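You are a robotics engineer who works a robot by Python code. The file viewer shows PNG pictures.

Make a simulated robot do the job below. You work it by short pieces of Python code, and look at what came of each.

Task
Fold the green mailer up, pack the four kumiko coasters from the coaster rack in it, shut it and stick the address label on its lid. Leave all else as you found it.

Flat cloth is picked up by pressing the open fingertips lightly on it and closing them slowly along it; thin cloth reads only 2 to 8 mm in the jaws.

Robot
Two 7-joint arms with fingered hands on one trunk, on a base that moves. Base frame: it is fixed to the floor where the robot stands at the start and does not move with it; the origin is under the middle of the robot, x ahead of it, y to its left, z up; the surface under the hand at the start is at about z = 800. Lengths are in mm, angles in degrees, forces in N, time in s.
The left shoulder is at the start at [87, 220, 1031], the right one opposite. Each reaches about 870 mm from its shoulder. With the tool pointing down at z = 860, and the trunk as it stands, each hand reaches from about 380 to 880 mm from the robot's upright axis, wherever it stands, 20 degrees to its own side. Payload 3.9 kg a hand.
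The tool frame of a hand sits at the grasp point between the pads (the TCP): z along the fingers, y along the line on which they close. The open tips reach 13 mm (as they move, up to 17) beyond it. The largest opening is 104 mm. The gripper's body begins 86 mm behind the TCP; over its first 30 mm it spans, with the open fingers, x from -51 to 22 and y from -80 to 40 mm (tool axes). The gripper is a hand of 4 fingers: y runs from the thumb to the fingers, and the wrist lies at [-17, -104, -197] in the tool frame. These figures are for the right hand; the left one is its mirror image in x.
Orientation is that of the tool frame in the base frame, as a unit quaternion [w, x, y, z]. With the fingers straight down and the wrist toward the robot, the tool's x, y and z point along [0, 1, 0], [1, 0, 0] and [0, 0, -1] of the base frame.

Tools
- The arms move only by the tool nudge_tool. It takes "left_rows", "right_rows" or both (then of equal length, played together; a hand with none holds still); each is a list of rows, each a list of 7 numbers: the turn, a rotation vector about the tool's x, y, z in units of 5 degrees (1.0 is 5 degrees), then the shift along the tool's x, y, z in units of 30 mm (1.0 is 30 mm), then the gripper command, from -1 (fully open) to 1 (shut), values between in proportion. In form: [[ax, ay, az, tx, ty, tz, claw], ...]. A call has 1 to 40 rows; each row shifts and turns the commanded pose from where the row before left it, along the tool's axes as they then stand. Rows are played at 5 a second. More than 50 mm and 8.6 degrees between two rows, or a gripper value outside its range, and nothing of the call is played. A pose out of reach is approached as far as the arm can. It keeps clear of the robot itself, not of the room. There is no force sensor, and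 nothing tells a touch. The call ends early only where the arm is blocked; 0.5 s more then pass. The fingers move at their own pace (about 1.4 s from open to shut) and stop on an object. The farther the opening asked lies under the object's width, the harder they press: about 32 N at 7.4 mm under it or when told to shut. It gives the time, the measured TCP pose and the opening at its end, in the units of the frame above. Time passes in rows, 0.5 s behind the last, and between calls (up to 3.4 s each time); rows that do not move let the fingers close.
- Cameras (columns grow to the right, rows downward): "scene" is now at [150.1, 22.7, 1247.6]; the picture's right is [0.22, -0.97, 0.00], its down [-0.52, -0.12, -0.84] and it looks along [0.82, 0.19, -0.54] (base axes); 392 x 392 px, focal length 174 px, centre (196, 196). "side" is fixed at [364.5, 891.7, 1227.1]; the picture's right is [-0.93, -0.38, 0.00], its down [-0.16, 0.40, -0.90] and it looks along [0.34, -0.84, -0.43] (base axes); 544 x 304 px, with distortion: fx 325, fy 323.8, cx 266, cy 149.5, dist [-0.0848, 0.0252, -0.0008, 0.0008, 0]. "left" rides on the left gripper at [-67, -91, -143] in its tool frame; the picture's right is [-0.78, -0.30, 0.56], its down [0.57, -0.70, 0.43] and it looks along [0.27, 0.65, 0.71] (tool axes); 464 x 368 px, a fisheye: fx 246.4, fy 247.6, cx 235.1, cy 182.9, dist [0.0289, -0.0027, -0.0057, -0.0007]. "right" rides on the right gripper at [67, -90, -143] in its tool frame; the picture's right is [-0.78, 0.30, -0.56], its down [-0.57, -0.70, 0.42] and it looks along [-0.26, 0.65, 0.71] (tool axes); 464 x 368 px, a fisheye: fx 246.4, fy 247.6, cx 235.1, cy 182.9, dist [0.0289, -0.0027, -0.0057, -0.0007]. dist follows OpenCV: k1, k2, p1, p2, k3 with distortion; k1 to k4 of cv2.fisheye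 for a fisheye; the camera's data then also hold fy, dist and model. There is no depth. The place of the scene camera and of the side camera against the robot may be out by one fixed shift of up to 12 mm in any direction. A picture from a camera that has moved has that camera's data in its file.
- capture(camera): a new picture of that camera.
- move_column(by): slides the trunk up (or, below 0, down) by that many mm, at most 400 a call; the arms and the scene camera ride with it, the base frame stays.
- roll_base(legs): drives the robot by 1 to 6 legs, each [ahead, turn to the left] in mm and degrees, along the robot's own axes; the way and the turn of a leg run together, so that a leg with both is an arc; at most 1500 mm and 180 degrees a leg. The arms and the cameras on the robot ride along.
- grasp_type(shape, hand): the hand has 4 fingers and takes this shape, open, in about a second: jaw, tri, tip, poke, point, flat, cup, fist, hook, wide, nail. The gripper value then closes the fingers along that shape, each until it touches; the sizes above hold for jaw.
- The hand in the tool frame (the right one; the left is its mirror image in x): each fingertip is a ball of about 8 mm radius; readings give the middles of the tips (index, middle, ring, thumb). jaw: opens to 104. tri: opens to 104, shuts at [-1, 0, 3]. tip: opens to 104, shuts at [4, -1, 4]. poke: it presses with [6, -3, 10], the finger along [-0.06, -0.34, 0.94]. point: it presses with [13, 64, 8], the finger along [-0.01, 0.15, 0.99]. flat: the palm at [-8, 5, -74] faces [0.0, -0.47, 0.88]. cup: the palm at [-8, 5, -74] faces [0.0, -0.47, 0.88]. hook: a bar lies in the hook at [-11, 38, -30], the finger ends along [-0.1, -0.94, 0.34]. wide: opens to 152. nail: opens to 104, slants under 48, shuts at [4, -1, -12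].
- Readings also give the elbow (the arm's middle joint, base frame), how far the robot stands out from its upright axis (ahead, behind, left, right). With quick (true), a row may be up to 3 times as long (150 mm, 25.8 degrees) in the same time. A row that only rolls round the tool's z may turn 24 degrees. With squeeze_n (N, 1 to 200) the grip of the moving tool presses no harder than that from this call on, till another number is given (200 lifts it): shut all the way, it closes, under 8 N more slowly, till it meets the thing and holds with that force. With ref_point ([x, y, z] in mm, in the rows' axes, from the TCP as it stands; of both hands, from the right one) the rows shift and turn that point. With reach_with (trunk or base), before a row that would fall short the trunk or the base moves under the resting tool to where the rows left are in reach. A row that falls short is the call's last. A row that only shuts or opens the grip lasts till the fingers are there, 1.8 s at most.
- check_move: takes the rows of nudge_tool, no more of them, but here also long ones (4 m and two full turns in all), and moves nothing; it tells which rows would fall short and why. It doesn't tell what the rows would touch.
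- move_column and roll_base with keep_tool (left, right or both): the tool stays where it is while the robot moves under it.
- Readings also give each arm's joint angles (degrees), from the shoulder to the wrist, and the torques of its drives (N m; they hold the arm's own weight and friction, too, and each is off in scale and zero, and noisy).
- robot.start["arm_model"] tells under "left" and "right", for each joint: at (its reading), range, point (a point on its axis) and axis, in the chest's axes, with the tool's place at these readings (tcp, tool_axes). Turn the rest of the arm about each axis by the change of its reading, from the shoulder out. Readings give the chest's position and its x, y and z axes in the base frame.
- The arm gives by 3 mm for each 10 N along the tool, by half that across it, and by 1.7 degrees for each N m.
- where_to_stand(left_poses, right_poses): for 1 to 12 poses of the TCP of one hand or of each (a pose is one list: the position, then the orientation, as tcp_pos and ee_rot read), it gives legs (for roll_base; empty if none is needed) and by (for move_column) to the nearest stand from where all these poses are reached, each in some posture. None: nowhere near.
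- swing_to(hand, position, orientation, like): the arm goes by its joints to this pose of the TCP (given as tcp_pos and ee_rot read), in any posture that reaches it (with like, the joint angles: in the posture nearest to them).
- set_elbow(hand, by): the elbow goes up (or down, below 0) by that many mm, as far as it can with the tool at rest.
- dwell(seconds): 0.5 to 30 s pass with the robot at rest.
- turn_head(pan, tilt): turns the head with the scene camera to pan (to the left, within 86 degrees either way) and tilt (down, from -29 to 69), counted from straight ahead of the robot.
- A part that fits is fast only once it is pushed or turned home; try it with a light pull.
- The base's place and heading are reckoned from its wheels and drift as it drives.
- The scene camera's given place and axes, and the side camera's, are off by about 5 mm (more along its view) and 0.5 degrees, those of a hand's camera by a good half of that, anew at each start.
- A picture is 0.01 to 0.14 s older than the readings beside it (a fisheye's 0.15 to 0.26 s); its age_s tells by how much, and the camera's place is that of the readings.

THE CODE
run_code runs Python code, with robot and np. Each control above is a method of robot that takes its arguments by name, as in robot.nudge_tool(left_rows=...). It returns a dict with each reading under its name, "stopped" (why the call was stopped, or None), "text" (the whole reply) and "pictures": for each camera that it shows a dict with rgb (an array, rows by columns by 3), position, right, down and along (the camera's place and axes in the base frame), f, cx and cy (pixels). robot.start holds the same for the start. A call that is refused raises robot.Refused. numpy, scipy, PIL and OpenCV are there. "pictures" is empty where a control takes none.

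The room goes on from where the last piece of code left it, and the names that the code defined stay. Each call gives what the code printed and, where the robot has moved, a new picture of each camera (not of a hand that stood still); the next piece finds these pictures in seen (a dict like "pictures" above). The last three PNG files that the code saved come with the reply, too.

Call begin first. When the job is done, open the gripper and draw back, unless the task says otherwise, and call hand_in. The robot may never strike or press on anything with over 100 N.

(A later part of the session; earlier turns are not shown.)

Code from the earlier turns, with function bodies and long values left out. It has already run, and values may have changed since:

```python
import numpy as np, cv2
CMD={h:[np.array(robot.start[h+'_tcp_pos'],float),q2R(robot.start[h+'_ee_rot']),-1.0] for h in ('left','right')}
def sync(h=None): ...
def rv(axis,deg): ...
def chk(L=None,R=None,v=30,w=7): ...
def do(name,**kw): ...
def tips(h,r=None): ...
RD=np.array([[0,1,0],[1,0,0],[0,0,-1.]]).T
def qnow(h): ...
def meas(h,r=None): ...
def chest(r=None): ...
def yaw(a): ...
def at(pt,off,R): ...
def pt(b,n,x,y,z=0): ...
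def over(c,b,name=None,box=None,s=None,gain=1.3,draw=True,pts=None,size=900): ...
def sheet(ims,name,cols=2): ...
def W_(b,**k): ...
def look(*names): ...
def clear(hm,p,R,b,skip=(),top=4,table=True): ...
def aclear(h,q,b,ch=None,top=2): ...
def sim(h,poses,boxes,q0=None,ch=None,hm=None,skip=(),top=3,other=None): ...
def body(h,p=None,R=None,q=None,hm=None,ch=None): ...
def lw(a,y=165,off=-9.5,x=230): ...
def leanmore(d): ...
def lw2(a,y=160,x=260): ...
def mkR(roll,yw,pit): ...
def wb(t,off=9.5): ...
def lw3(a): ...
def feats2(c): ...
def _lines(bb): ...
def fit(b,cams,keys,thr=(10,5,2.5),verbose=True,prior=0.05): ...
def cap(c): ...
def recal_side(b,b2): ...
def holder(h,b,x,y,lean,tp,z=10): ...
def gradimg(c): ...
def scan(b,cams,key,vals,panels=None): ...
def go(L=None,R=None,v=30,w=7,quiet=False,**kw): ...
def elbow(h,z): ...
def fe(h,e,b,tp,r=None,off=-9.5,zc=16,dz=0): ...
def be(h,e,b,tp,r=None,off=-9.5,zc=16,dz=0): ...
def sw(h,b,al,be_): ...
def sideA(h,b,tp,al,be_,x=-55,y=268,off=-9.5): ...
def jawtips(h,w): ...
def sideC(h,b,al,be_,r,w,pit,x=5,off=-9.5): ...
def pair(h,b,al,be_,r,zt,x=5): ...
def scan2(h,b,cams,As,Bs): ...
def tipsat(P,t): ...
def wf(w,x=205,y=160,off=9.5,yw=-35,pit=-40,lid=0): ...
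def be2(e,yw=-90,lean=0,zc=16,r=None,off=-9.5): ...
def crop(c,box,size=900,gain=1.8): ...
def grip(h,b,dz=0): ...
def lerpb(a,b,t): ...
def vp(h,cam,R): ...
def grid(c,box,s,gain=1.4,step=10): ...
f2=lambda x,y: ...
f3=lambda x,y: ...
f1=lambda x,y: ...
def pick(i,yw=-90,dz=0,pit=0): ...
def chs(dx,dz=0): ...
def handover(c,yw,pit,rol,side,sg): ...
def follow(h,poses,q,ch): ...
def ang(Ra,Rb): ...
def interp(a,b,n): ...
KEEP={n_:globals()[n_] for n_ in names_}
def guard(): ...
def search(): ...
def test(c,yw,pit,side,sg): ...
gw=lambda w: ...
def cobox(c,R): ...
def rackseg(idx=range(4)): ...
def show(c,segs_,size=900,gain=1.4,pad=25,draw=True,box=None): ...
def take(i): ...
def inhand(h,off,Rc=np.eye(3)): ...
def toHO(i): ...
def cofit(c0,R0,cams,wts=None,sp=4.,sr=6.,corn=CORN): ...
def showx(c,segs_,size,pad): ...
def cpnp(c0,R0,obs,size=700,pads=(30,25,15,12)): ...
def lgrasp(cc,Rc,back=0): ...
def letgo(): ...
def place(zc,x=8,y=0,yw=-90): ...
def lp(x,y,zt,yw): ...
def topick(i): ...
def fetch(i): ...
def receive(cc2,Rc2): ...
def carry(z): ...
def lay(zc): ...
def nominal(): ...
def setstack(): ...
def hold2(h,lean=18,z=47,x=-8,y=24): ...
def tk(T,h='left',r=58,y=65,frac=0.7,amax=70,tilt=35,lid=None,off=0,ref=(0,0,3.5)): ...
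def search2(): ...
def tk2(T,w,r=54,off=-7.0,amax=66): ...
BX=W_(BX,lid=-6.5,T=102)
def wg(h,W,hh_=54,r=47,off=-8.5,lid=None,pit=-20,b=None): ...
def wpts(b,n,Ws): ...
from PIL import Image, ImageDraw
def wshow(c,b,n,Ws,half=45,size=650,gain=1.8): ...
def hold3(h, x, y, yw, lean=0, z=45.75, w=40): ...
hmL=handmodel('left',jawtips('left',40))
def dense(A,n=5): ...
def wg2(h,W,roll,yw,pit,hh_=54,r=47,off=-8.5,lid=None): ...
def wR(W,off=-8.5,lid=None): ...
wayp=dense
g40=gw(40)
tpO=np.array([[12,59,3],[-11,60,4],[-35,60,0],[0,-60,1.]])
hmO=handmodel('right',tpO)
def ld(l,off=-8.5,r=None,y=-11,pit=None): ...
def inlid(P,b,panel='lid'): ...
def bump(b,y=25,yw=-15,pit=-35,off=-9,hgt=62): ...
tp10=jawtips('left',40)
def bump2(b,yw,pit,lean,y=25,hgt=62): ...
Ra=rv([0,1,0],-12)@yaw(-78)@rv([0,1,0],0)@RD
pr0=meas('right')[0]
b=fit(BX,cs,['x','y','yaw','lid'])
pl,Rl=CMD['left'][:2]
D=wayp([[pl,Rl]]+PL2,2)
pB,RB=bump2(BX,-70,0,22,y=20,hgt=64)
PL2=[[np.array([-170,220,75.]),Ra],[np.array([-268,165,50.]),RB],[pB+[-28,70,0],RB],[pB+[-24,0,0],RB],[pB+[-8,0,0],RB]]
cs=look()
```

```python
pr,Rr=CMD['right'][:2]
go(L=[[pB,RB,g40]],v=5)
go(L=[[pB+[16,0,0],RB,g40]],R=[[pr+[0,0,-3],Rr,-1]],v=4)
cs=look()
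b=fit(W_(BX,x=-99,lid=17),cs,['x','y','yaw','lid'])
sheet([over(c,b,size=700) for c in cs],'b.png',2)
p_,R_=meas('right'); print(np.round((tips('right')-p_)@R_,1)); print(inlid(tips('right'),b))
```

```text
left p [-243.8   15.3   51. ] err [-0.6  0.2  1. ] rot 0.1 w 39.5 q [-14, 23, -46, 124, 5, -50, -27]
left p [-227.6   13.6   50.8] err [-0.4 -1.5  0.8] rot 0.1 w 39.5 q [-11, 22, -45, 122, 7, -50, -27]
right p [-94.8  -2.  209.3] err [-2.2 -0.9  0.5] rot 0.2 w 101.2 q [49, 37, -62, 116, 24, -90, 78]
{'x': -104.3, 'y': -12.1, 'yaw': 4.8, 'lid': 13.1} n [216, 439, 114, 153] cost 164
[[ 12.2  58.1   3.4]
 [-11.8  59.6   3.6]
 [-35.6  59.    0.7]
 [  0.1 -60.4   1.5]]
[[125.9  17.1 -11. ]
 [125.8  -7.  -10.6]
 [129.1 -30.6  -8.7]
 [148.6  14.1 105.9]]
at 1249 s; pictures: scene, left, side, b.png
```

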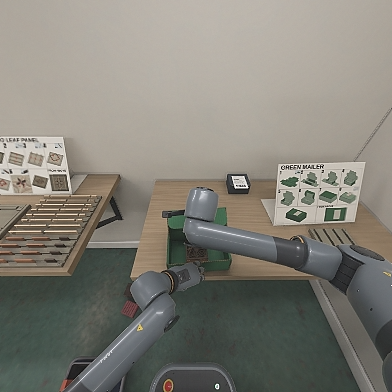

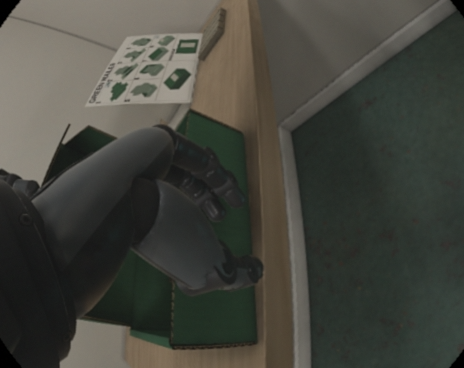

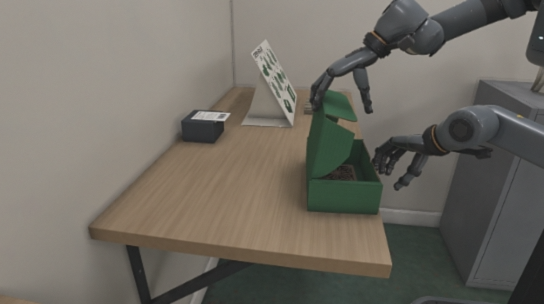

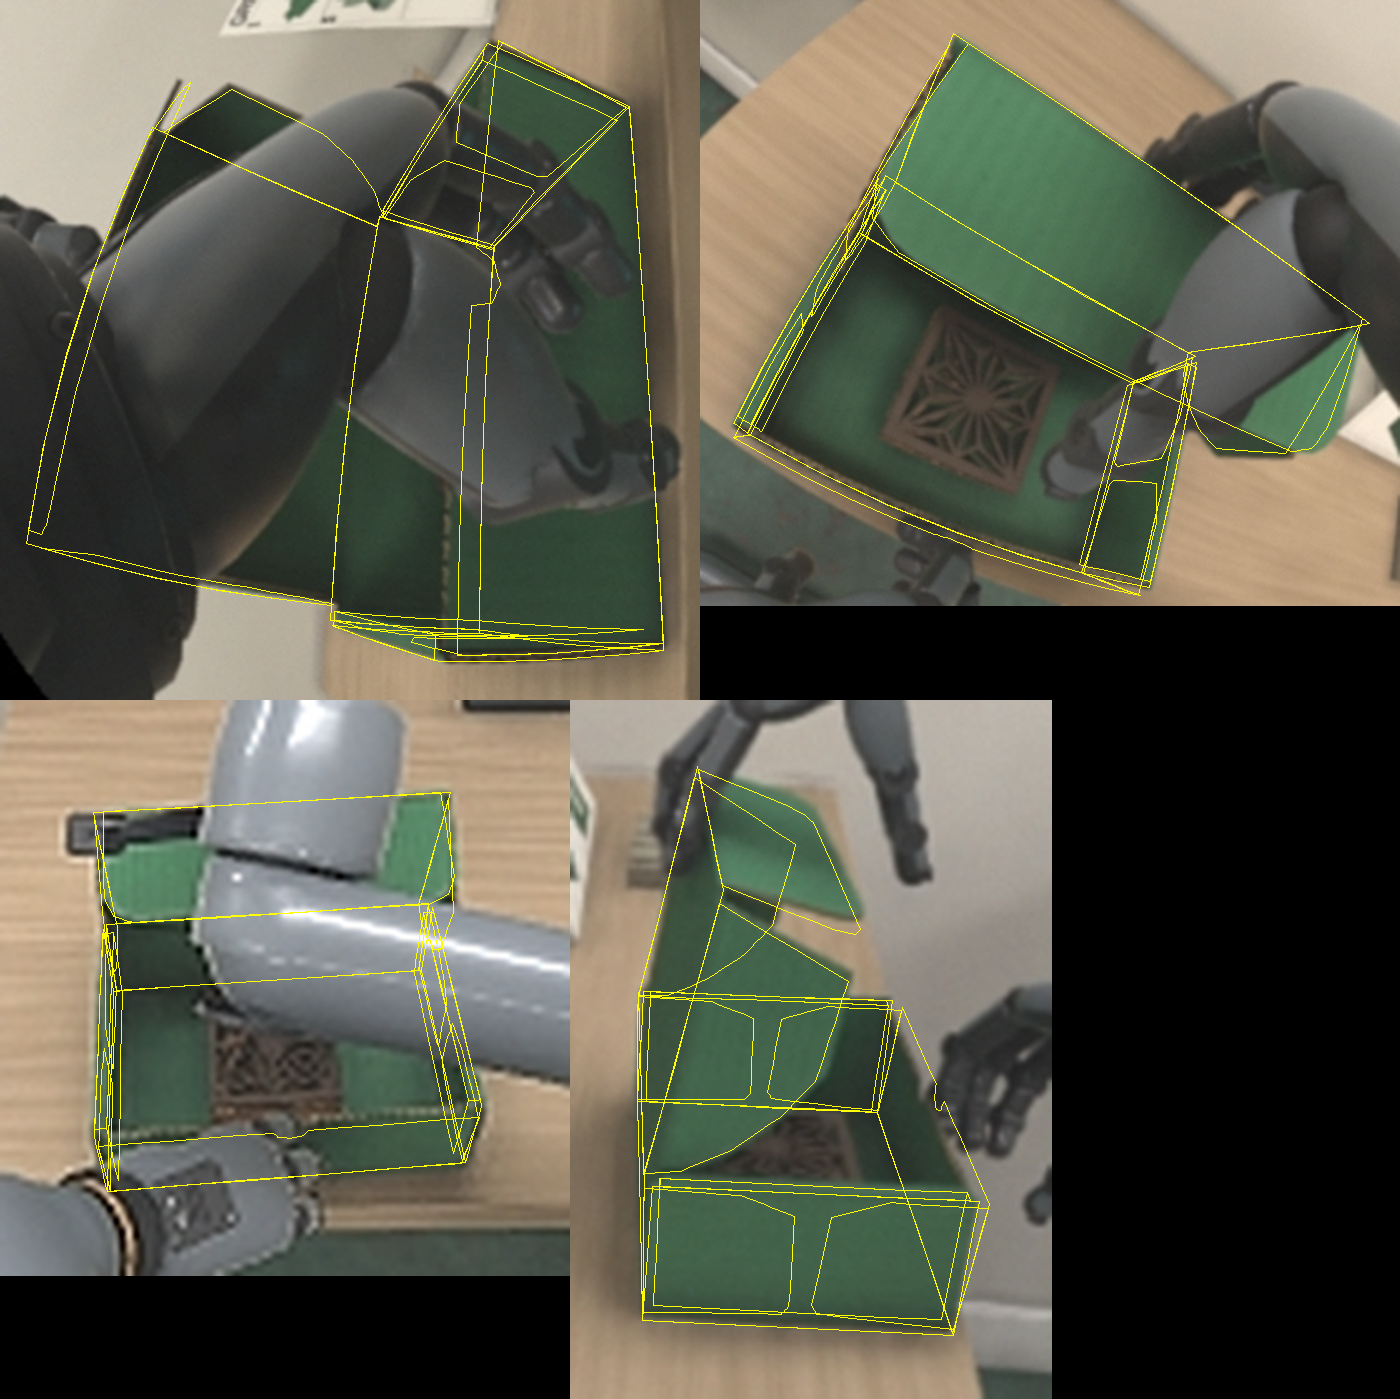

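```python
go(L=[[pB+[38,3,0],RB,g40]],R=[[pr+[0,0,-9],Rr,-1]],v=4)
cs=look()
b=fit(W_(b,x=-83,lid=22,F=90),cs,['x','y','yaw','lid','F','B'])
sheet([over(c,b,size=700) for c in cs],'b.png',2)
p_,R_=meas('right'); print(np.round((tips('right')-p_)@R_,1)); print(inlid(tips('right'),b))
```

```text
left p [-207.    17.7   51.6] err [-1.8 -0.3  1.6] rot 0.1 w 39.5 q [-8, 22, -44, 120, 10, -51, -28]
right p [-93.4  -0.7 203.4] err [-0.8  0.5  0.6] rot 0.1 w 100.5 q [49, 37, -63, 116, 24, -89, 78]
{'x': -84.2, 'y': -11.4, 'yaw': 4.2, 'lid': 16.8, 'F': 91.4, 'B': 92.7} n [300, 323, 97, 190] cost 141
[[ 11.3  49.2   4.5]
 [-11.8  59.6   3.6]
 [-35.6  59.    0.7]
 [  0.1 -60.4   1.5]]
[[122.7  19.4  -9.3]
 [120.7  -4.3 -17.9]
 [124.1 -28.1 -16.8]
 [161.6  15.6  93.8]]
at 1251 s; pictures: scene, right, left, side, b.png
```

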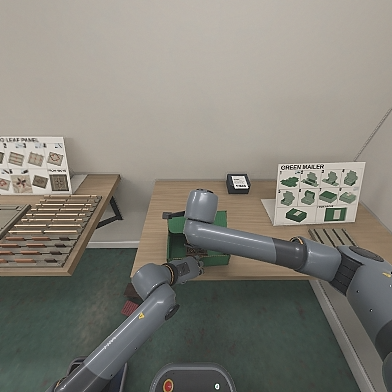

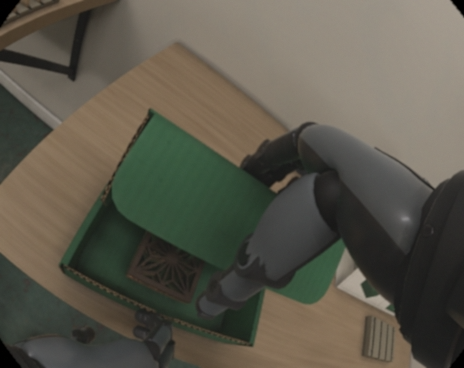

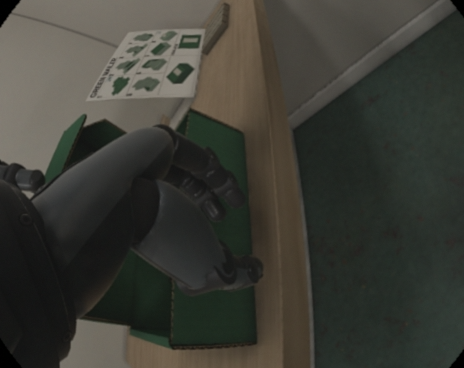

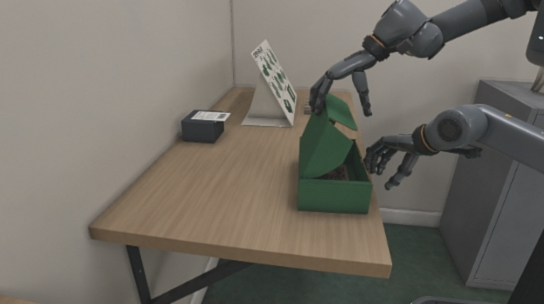

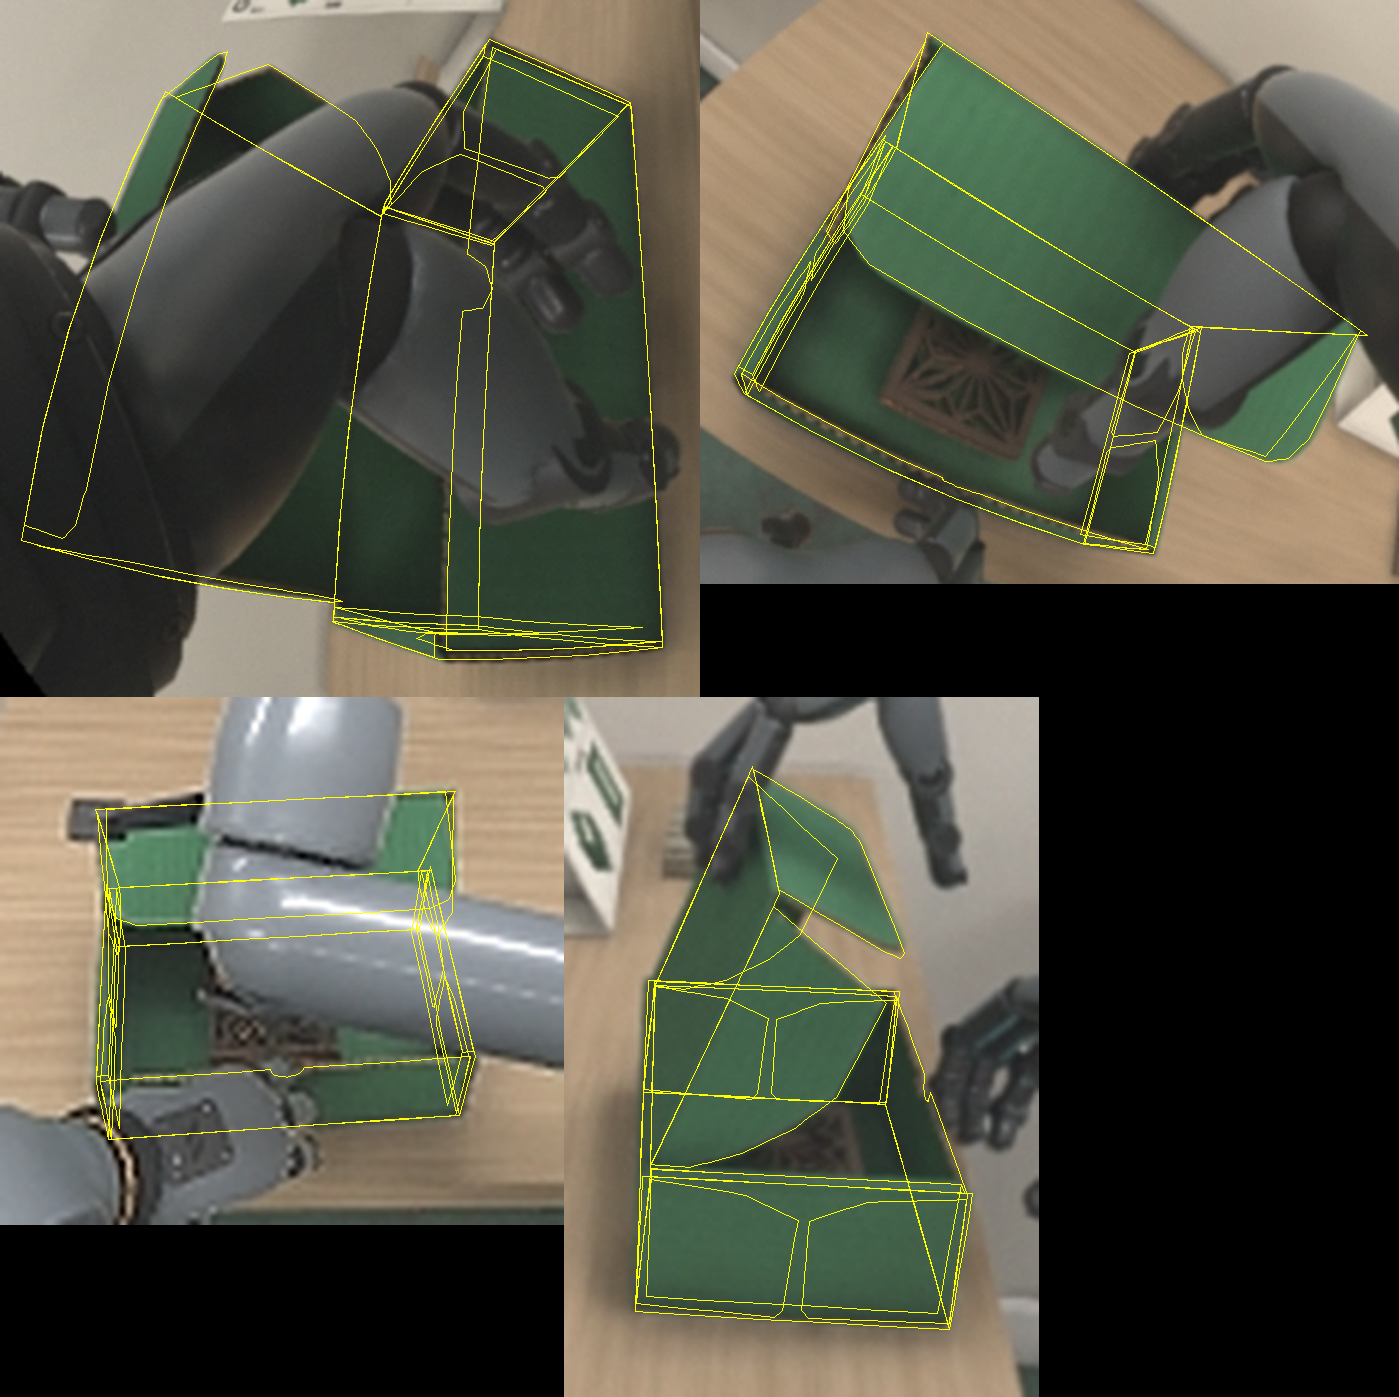

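```python
BX.update({k:b[k] for k in ('x','y','yaw','lid','F','B')})
def ld2(phi,r,off=-8.5,y=-2,pit=0,yw=3):
    bb=W_(BX,lid=phi+90-BX['B'])
    R=yaw(yw)@rv([0,1,0],pit)@RD
    return [at(pt(bb,'lid',156.3+r,y,off),tpO[1],R),R,-1],bb
print(CMD['right'][0],[np.round(ld2(f,r)[0][0]) for f,r in ((20,123),(25,122),(30,121),(37,120))])
go(R=[ld2(f,r,yw=y_)[0] for f,r,y_ in ((20,123,1),(25,122,2),(30,121,3),(37,120,3))],v=6)
cs=look()
b=fit(W_(BX,lid=35),cs,['x','y','yaw','lid','F','B'])
sheet([over(c,b,size=700) for c in cs],'b.png',2)
p_,R_=meas('right'); print(np.round((tips('right')-p_)@R_,1)); print(inlid(tips('right'),b))
```

```text
[-92.57714282  -1.17436323 202.8       ] [array([-105.,   -3.,  203.]), array([-115.,   -3.,  198.]), array([-124.,   -4.,  193.]), array([-136.,   -5.,  185.])]
right p [-137.4   -4.3  185.3] err [-0.9  0.7  0.1] rot 0.4 w 100.9 q [44, 39, -65, 123, 20, -90, 80]
{'x': -81.7, 'y': -8.9, 'yaw': 5.8, 'lid': 31.7, 'F': 89.8, 'B': 97.5} n [304, 521, 67, 124] cost 142
[[ 10.9  49.6   5.2]
 [-11.8  59.6   3.6]
 [-35.6  59.    0.7]
 [  0.1 -60.4   1.5]]
[[123.2  18.5  -8.5]
 [118.9  -4.7 -16.3]
 [122.3 -28.4 -16.6]
 [196.1  13.6  74.5]]
at 1254 s; pictures: scene, right, side, b.png
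```

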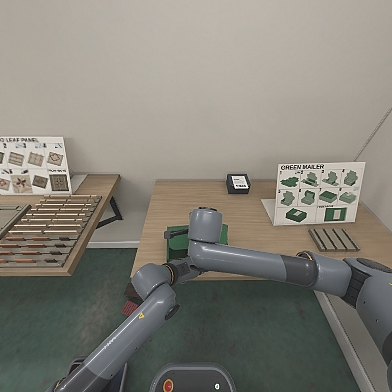

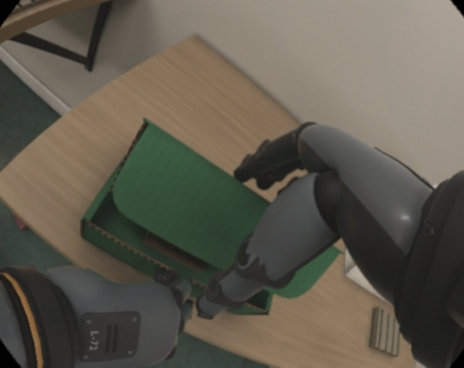

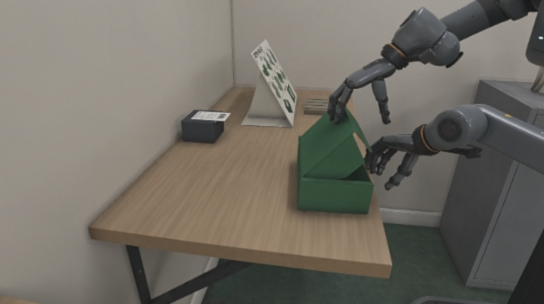

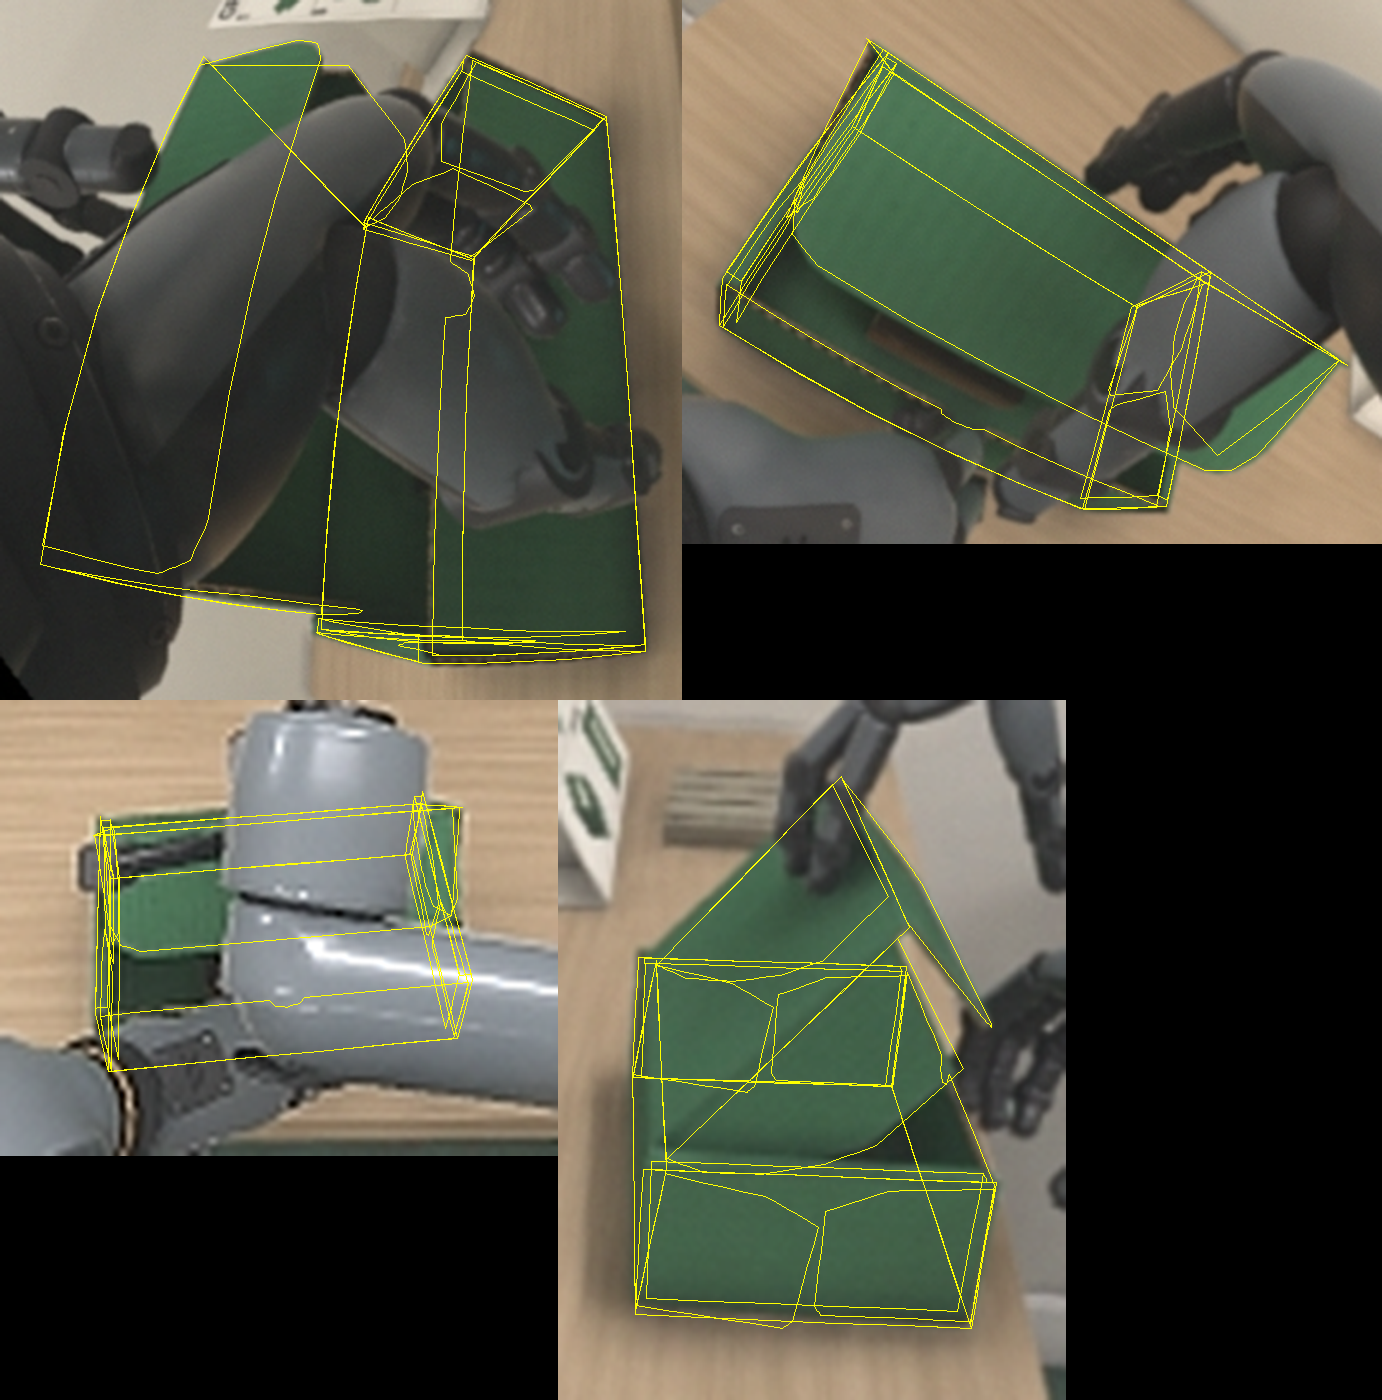

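```python
def zoom(c,bx,s=900,gain=1.7):
    w,h=bx[2]-bx[0],bx[3]-bx[1]; k=s/max(w,h)
    return Image.fromarray(np.clip(c['rgb']*float(gain),0,255).astype(np.uint8)).crop(bx).resize((int(w*k),int(h*k)),Image.BICUBIC)
KEEP['zoom']=zoom
sheet([zoom(cs[3],(285,105,395,220)),zoom(cs[1],(70,110,230,290)),zoom(cs[0],(60,250,270,368)),zoom(cs[0],(90,90,260,200))],'a.png',2)
```

```text
at 1254 s; pictures: a.png
```

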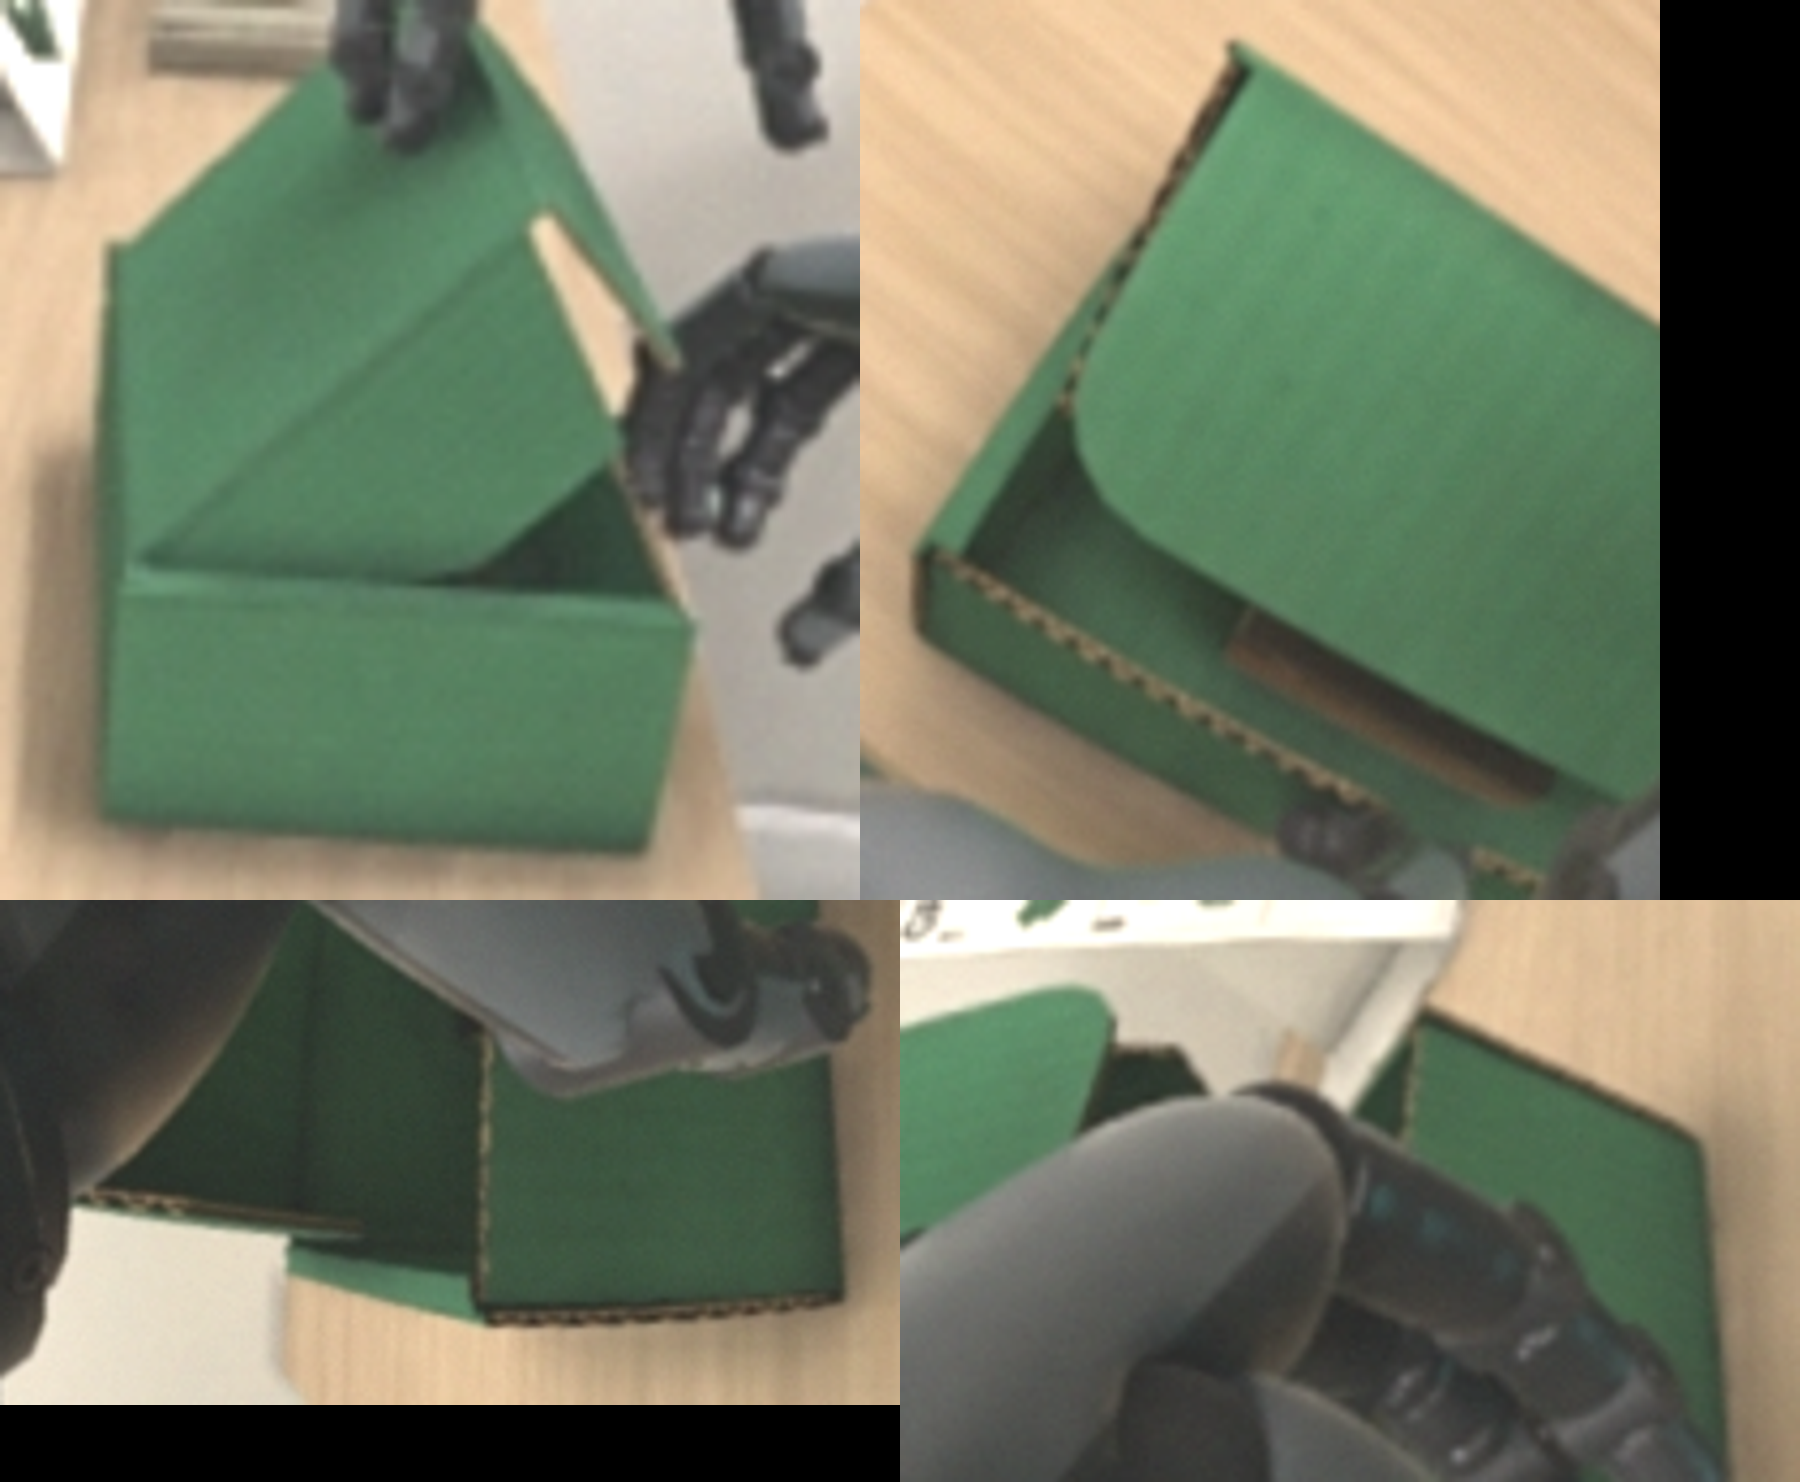

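```python
BX.update({k:b[k] for k in ('x','y','yaw','lid','F','B')})
p_,R_=meas('right'); tI=((tips('right')-p_)@R_)[0]
def ld3(phi,r,yw,off=-8.5,y=18.5,pit=0,b=None):
    b=b or BX
    bb=W_(b,lid=phi+90-b['B'])
    R=yaw(yw)@rv([0,1,0],pit)@RD
    return [at(pt(bb,'lid',156.3+r,y,off),tI,R),R,-1],bb
print(CMD['right'][0],ld3(BX['lid']+BX['B']-90,123.2,3)[0][0])
A=[ld3(f,r,y_) for f,r,y_ in ((39.2,123,3),(42,122,16),(45,121,28),(48,120,38))]
sim('right',[a[0] for a in A],[a[1] for a in A],q0=qnow('right'),hm=hmO,skip=('floor','stack'),top=4,other=body('left',hm=hmL));
go(R=[a[0] for a in A[1:]],v=5,w=3)
pl,Rl=CMD['left'][:2]
go(L=[[pl+[-12,0,0],Rl,g40]],v=3)
cs=look()
b=fit(W_(BX,lid=42),cs,['x','y','yaw','lid','F','B'])
sheet([over(c,b,size=700) for c in cs],'b.png',2)
p_,R_=meas('right'); print(np.round((tips('right')-p_)@R_,1)); print(inlid(tips('right'),b))
```

```text
[-136.45808356   -4.98587402  185.16185915] [-136.99360158   -4.45001631  185.54003871]
  [56, 46, -76, 124, 27, -84, 89] m19  [('wr-lid', 179), ('wr-T', 179)] [('t1-lid', 7), ('t0-lid', 8), ('t2-lid', 9), ('f1-lid', 14)] ('t3', 'palm', 20)
  [51, 51, -73, 126, 27, -74, 75] m18  [('wr-lid', 174), ('wr-T', 174)] [('t0-lid', 7), ('t1-lid', 10), ('f0-lid', 15), ('t2-lid', 16)] ('t3', 'palm', 28)
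  [48, 54, -69, 126, 31, -64, 60] m18  [('wr-lid', 166), ('wr-T', 166)] [('t0-lid', 7), ('t1-lid', 13), ('f0-lid', 14), ('f1-lid', 20)] ('t3', 'palm', 43)
  [46, 57, -67, 125, 37, -57, 46] m19  [('wr-lid', 159), ('wr-T', 159)] [('t0-lid', 6), ('f0-lid', 14), ('t1-lid', 14), ('f1-lid', 21)] ('t3', 'f2', 56)
right p [-132.7  -30.5  172.4] err [-0.3  0.8  1. ] rot 0.5 w 100.8 q [43, 55, -64, 125, 37, -59, 45]
left p [-218.1   16.4   52.2] err [-0.9 -1.6  2.2] rot 0.1 w 39.5 q [-10, 22, -44, 121, 8, -50, -28]
{'x': -84.1, 'y': -10.7, 'yaw': 6.5, 'lid': 44.3, 'F': 92.2, 'B': 93.5} n [301, 535, 106, 126] cost 146
[[ 10.7  50.5   4.9]
 [-11.8  59.6   3.6]
 [-35.6  59.    0.7]
 [  0.1 -60.4   1.5]]
[[121.8  21.4  -8. ]
 [108.3   6.8 -22. ]
 [101.5 -13.9 -32. ]
 [190.1 -45.   49.9]]
at 1259 s; pictures: scene, right, left, side, b.png
```

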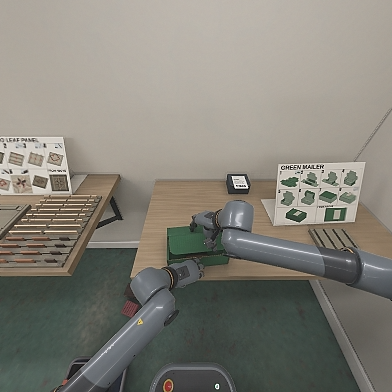

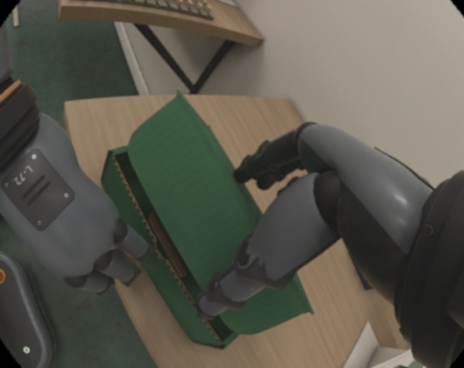

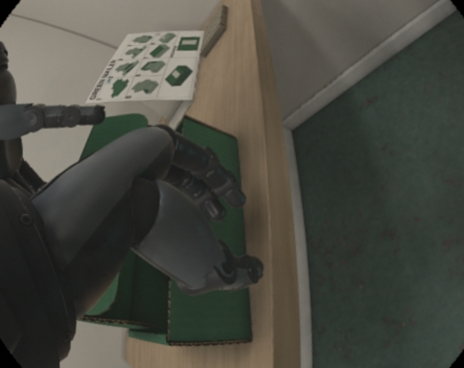

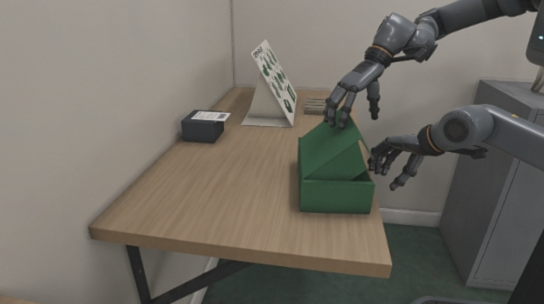

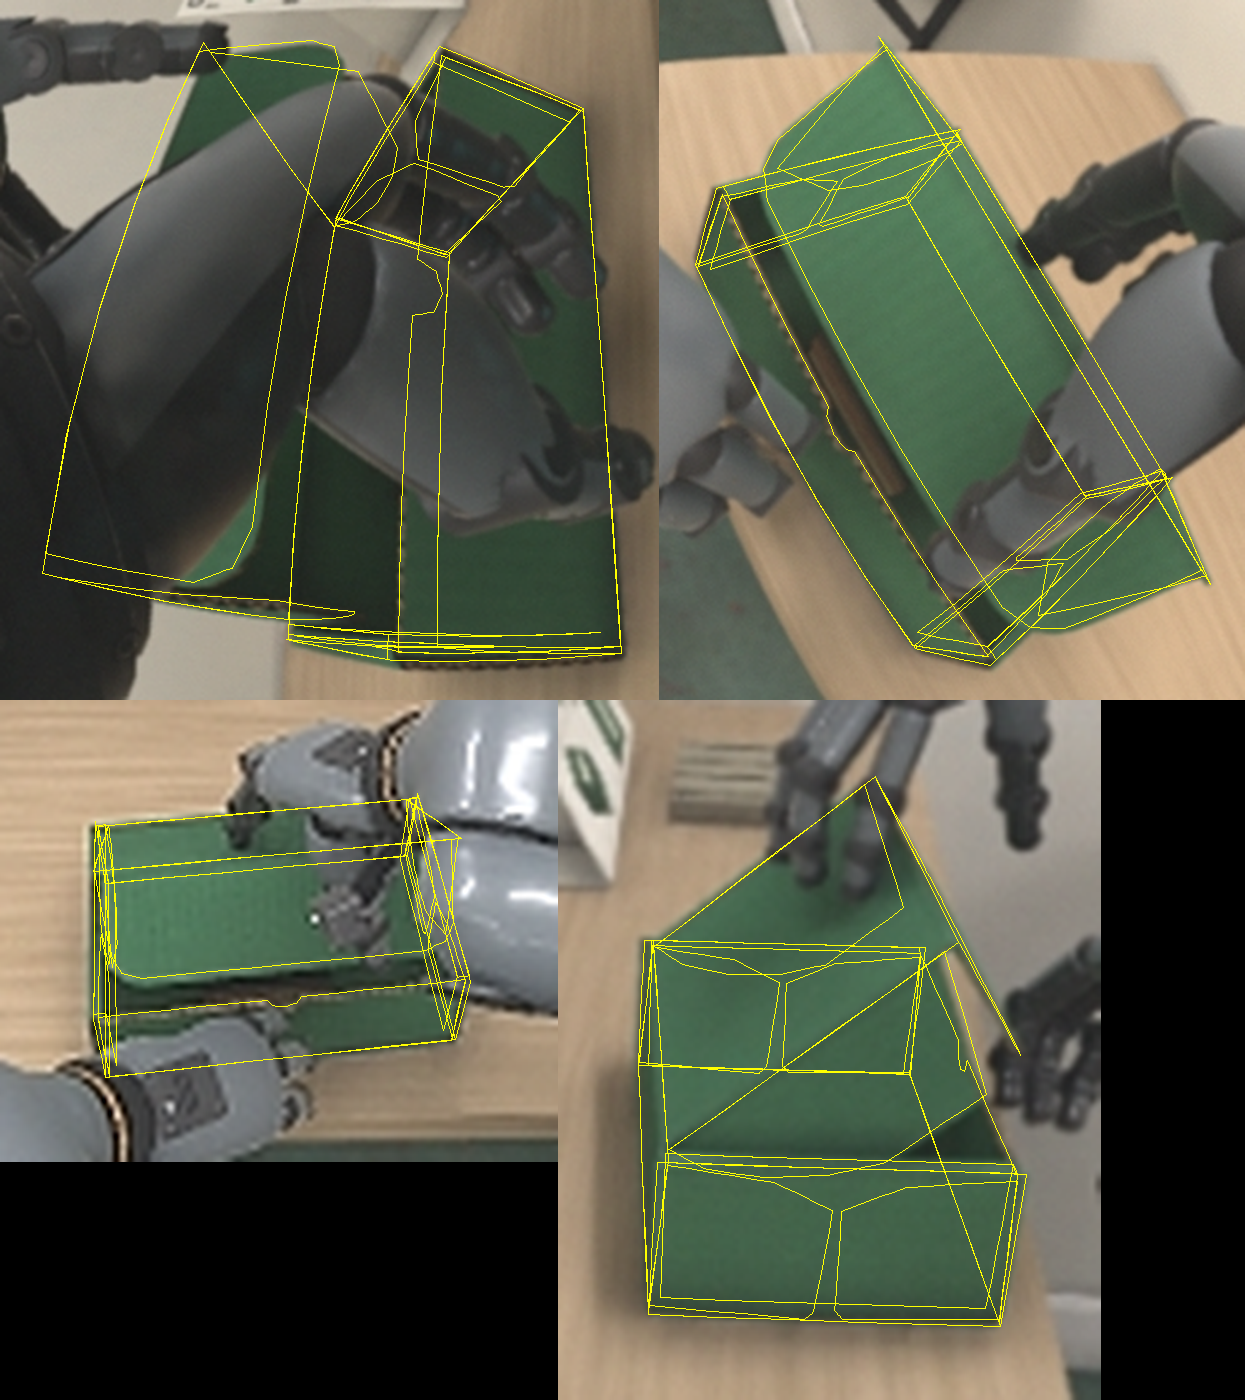

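```python
BX.update({k:b[k] for k in ('x','y','yaw','lid','F','B')})
BX['T']=scan(BX,cs[:3],'T',np.arange(94,112,1.))
RB2=rv([0,0,1],3)@RB
def tkp(phi,T,s=45,off=-9.5,y=22):
    bb=W_(BX,lid=phi+90-BX['B'],T=T)
    return [at(pt(bb,'T',305.6+s,y,off),tp10[2],RB2),RB2,g40],bb
pl,Rl=CMD['left'][:2]
a0=tkp(48,BX['T'],off=-22)
print(pl,a0[0][0])
W1=[np.array([pl[0]-6,pl[1],a0[0][0][2]]),RB2,g40]
oth=body('right',hm=hmO)
sim('left',[W1,a0[0],tkp(48,118)[0]],[BX,BX,W_(BX,T=118)],q0=qnow('left'),hm=hmL,skip=('floor','stack'),other=oth);
for f,T,s,r_ in ((56,118,45,120),(64,118,45,120),(68,114,42,120)):
    a,bb=tkp(f,T,s); pr_,Rr_,_=ld3(f,r_,38)[0]
    sim('left',[a],[bb],q0=qnow('left'),hm=hmL,skip=('floor','stack'),other=body('right',pr_,Rr_,hm=hmO));
```

```text
T best 98.0 per cam [np.float64(104.0), np.float64(97.0), np.float64(95.0)]
[-217.17858683   18.04414357   50.03532183] [-206.33585919   13.16809403  140.6851261 ]
  [-16, 6, -40, 133, 2, -69, -38] m10  [('wr-lid', 179), ('wr-T', 180)] [('t2-T', 26), ('f2-T', 30), ('t1-T', 34)] ('f2', 'th', 25)
  [-11, 8, -40, 131, 4, -69, -33] m13  [('wr-lid', 165), ('wr-T', 166)] [('t2-T', 13), ('f2-T', 17), ('t1-T', 21)] ('f2', 'th', 15)
  [-5, 15, -40, 126, 9, -64, -27] m17  [('wr-lid', 137), ('wr-T', 138)] [('t2-T', 0), ('f2-T', 2), ('t1-T', 14)] ('f0', 't3', 17)
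  [-3, 21, -43, 125, 8, -59, -21] m18  [('wr-lid', 131), ('wr-T', 133)] [('t2-T', 0), ('f2-T', 1), ('f2-lid', 10)] ('f0', 't3', 23)
  [-4, 22, -45, 123, 7, -56, -20] m20  [('wr-lid', 126), ('wr-T', 127)] [('f2-T', 0), ('t2-T', 0), ('f2-lid', 5)] ('f0', 't3', 24)
  [-5, 22, -45, 123, 6, -55, -20] m21  [('wr-lid', 128), ('wr-T', 129)] [('f2-T', 0), ('t2-T', 0), ('f2-lid', 4)] ('f0', 't3', 24)
at 1259 s; pictures: none, as the robot has not moved
```

```python
BX['T']=101
a0=tkp(48,101,off=-22,y=32)[0]
W0=[pl+[-8,6,0],RB2,g40]; W1=[np.array([pl[0]-8,a0[0][1],a0[0][2]]),RB2,g40]
go(L=[W0,W1,a0],v=12)
go(L=[tkp(48,T,y=32)[0] for T in (101,109,117)],v=5)
cs=look()
b=fit(W_(BX,T=116),cs,['x','y','yaw','lid','F','B','T'])
sheet([over(c,b,size=700) for c in cs],'b.png',2)
p_,R_=meas('right'); print(np.round((tips('right')-p_)@R_,1)); print(inlid(tips('right'),b))
```

```text
left p [-206.8   23.1  139. ] err [-0.7 -0.1  0.6] rot 0.2 w 39.5 q [-6, 20, -41, 132, 8, -66, -24]
left p [-185.6   23.4  126.3] err [-0.6 -2.3  1.6] rot 0.3 w 39.5 q [-4, 19, -40, 128, 11, -64, -25]
{'x': -85.7, 'y': -10.2, 'yaw': 6.8, 'lid': 45.7, 'F': 92.7, 'B': 92.8, 'T': 157.1} n [498, 394, 97, 111] cost 123
[[ 10.3  49.5   5.7]
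 [-11.8  59.6   3.6]
 [-35.6  59.    0.7]
 [  0.1 -60.4   1.5]]
[[122.7  19.7  -8.8]
 [109.1   5.9 -23.7]
 [102.2 -14.9 -33.5]
 [191.8 -45.4  47.6]]
at 1264 s; pictures: scene, left, side, b.png
```

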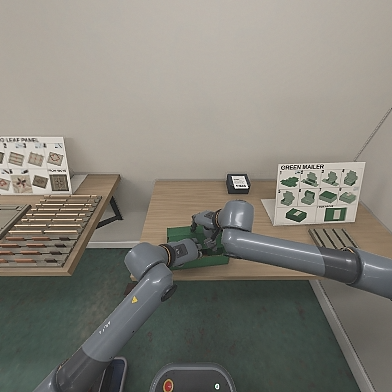

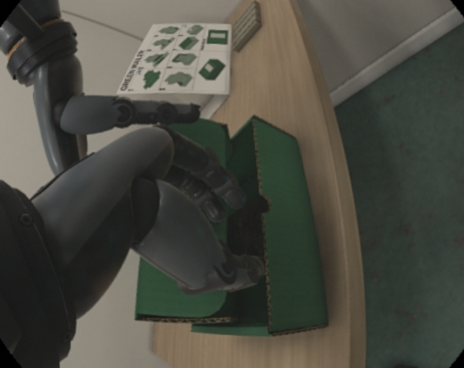

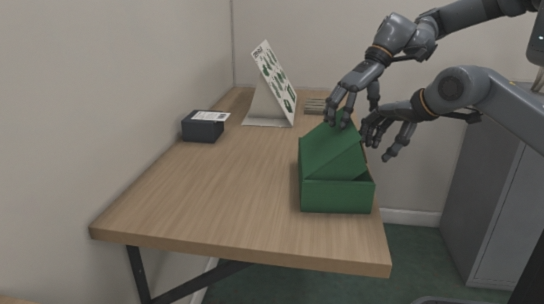

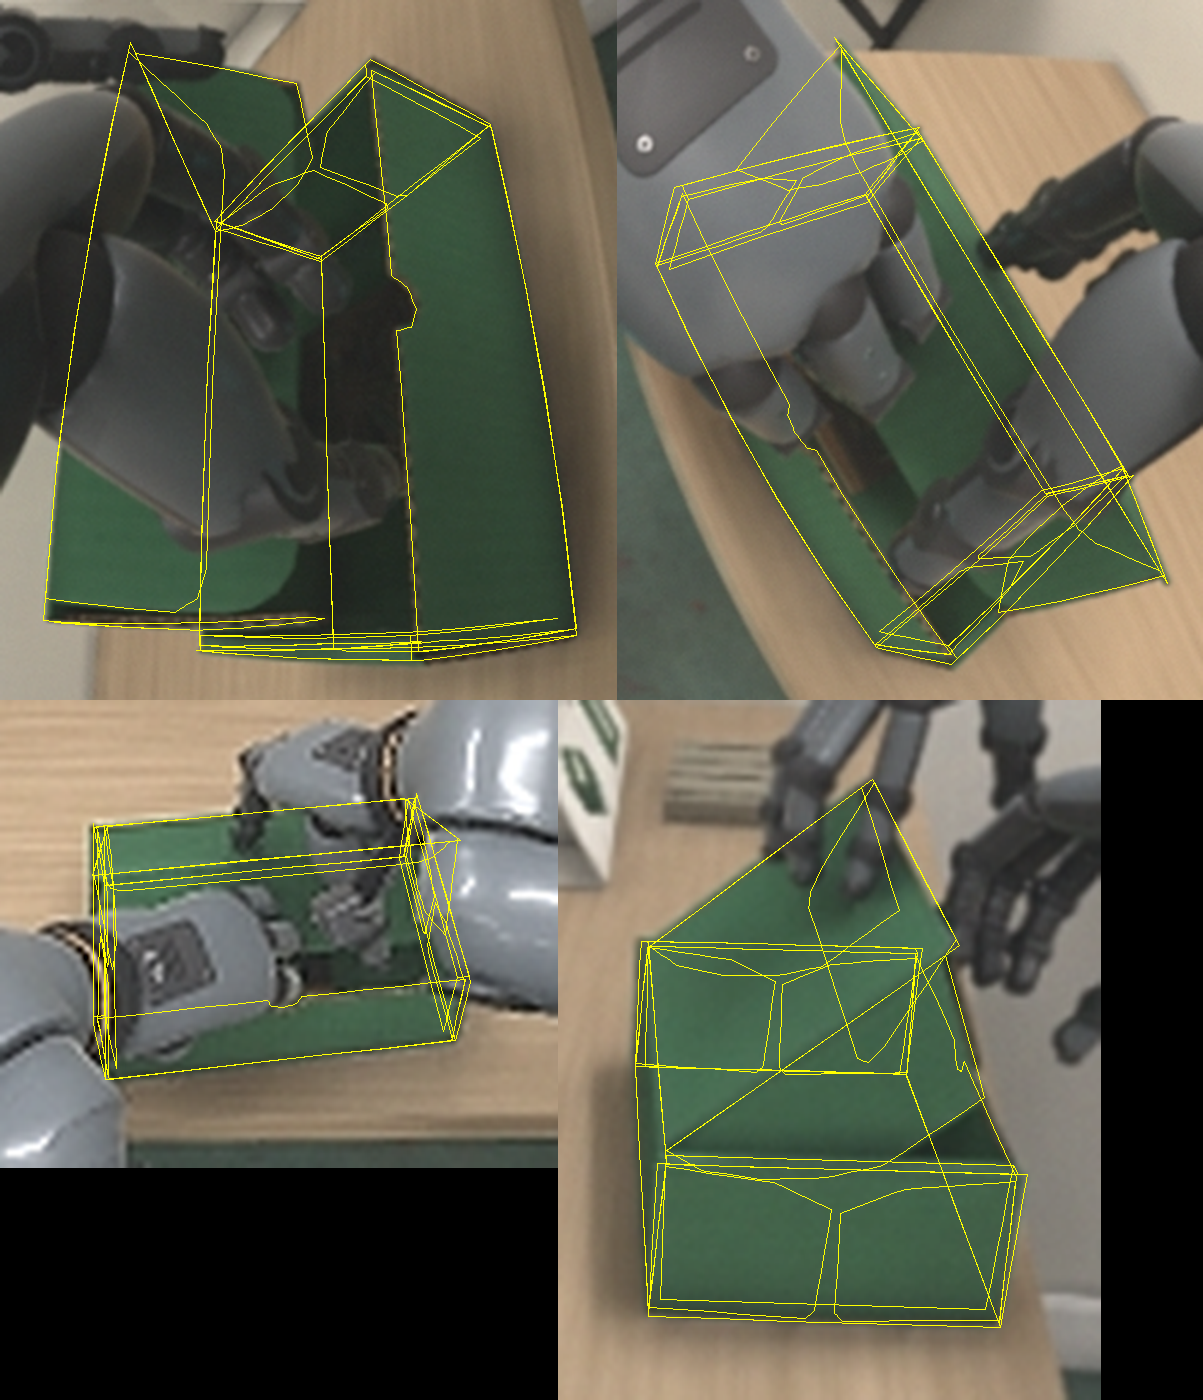

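```python
b['T']=scan(W_(b,T=118),cs[:3],'T',np.arange(108,130,1.))
fs=(52,56,60,64)
go(L=[tkp(f,117,y=32)[0] for f in fs],R=[ld3(f,r_,38,y=21)[0] for f,r_ in zip(fs,(120.5,120,119.5,119))],v=4)
cs=look()
b=fit(W_(b,lid=62,T=118),cs,['x','y','yaw','lid','F','B'])
sheet([over(c,b,size=700) for c in cs],'b.png',2)
sheet([zoom(cs[0],(130,100,340,350)),zoom(cs[3],(285,105,395,220))],'a.png',2)
p_,R_=meas('right'); print(np.round((tips('right')-p_)@R_,1)); print(inlid(tips('right'),b))
```

```text
T best 111.0 per cam [np.float64(111.0), np.float64(111.0), np.float64(119.0)]
left p [-198.2   24.1   86.4] err [-2.1 -0.3  0.3] rot 0.3 w 39.5 q [-7, 20, -42, 125, 9, -57, -26]
right p [-150.7  -31.7  146.4] err [-1.2  0.8  1.2] rot 0.3 w 101.1 q [40, 55, -66, 126, 31, -58, 46]
{'x': -85.5, 'y': -10.5, 'yaw': 6.9, 'lid': 59.3, 'F': 92.1, 'B': 94.0} n [350, 351, 69, 120] cost 110
[[ 11.   48.9   4.8]
 [-11.8  59.6   3.6]
 [-35.6  59.    0.7]
 [  0.1 -60.4   1.5]]
[[119.6  21.3  -8.8]
 [101.5   7.3 -19.4]
 [ 92.4 -13.4 -27.3]
 [199.6 -44.4  28.1]]
at 1267 s; pictures: scene, right, left, side, b.png, a.png
```

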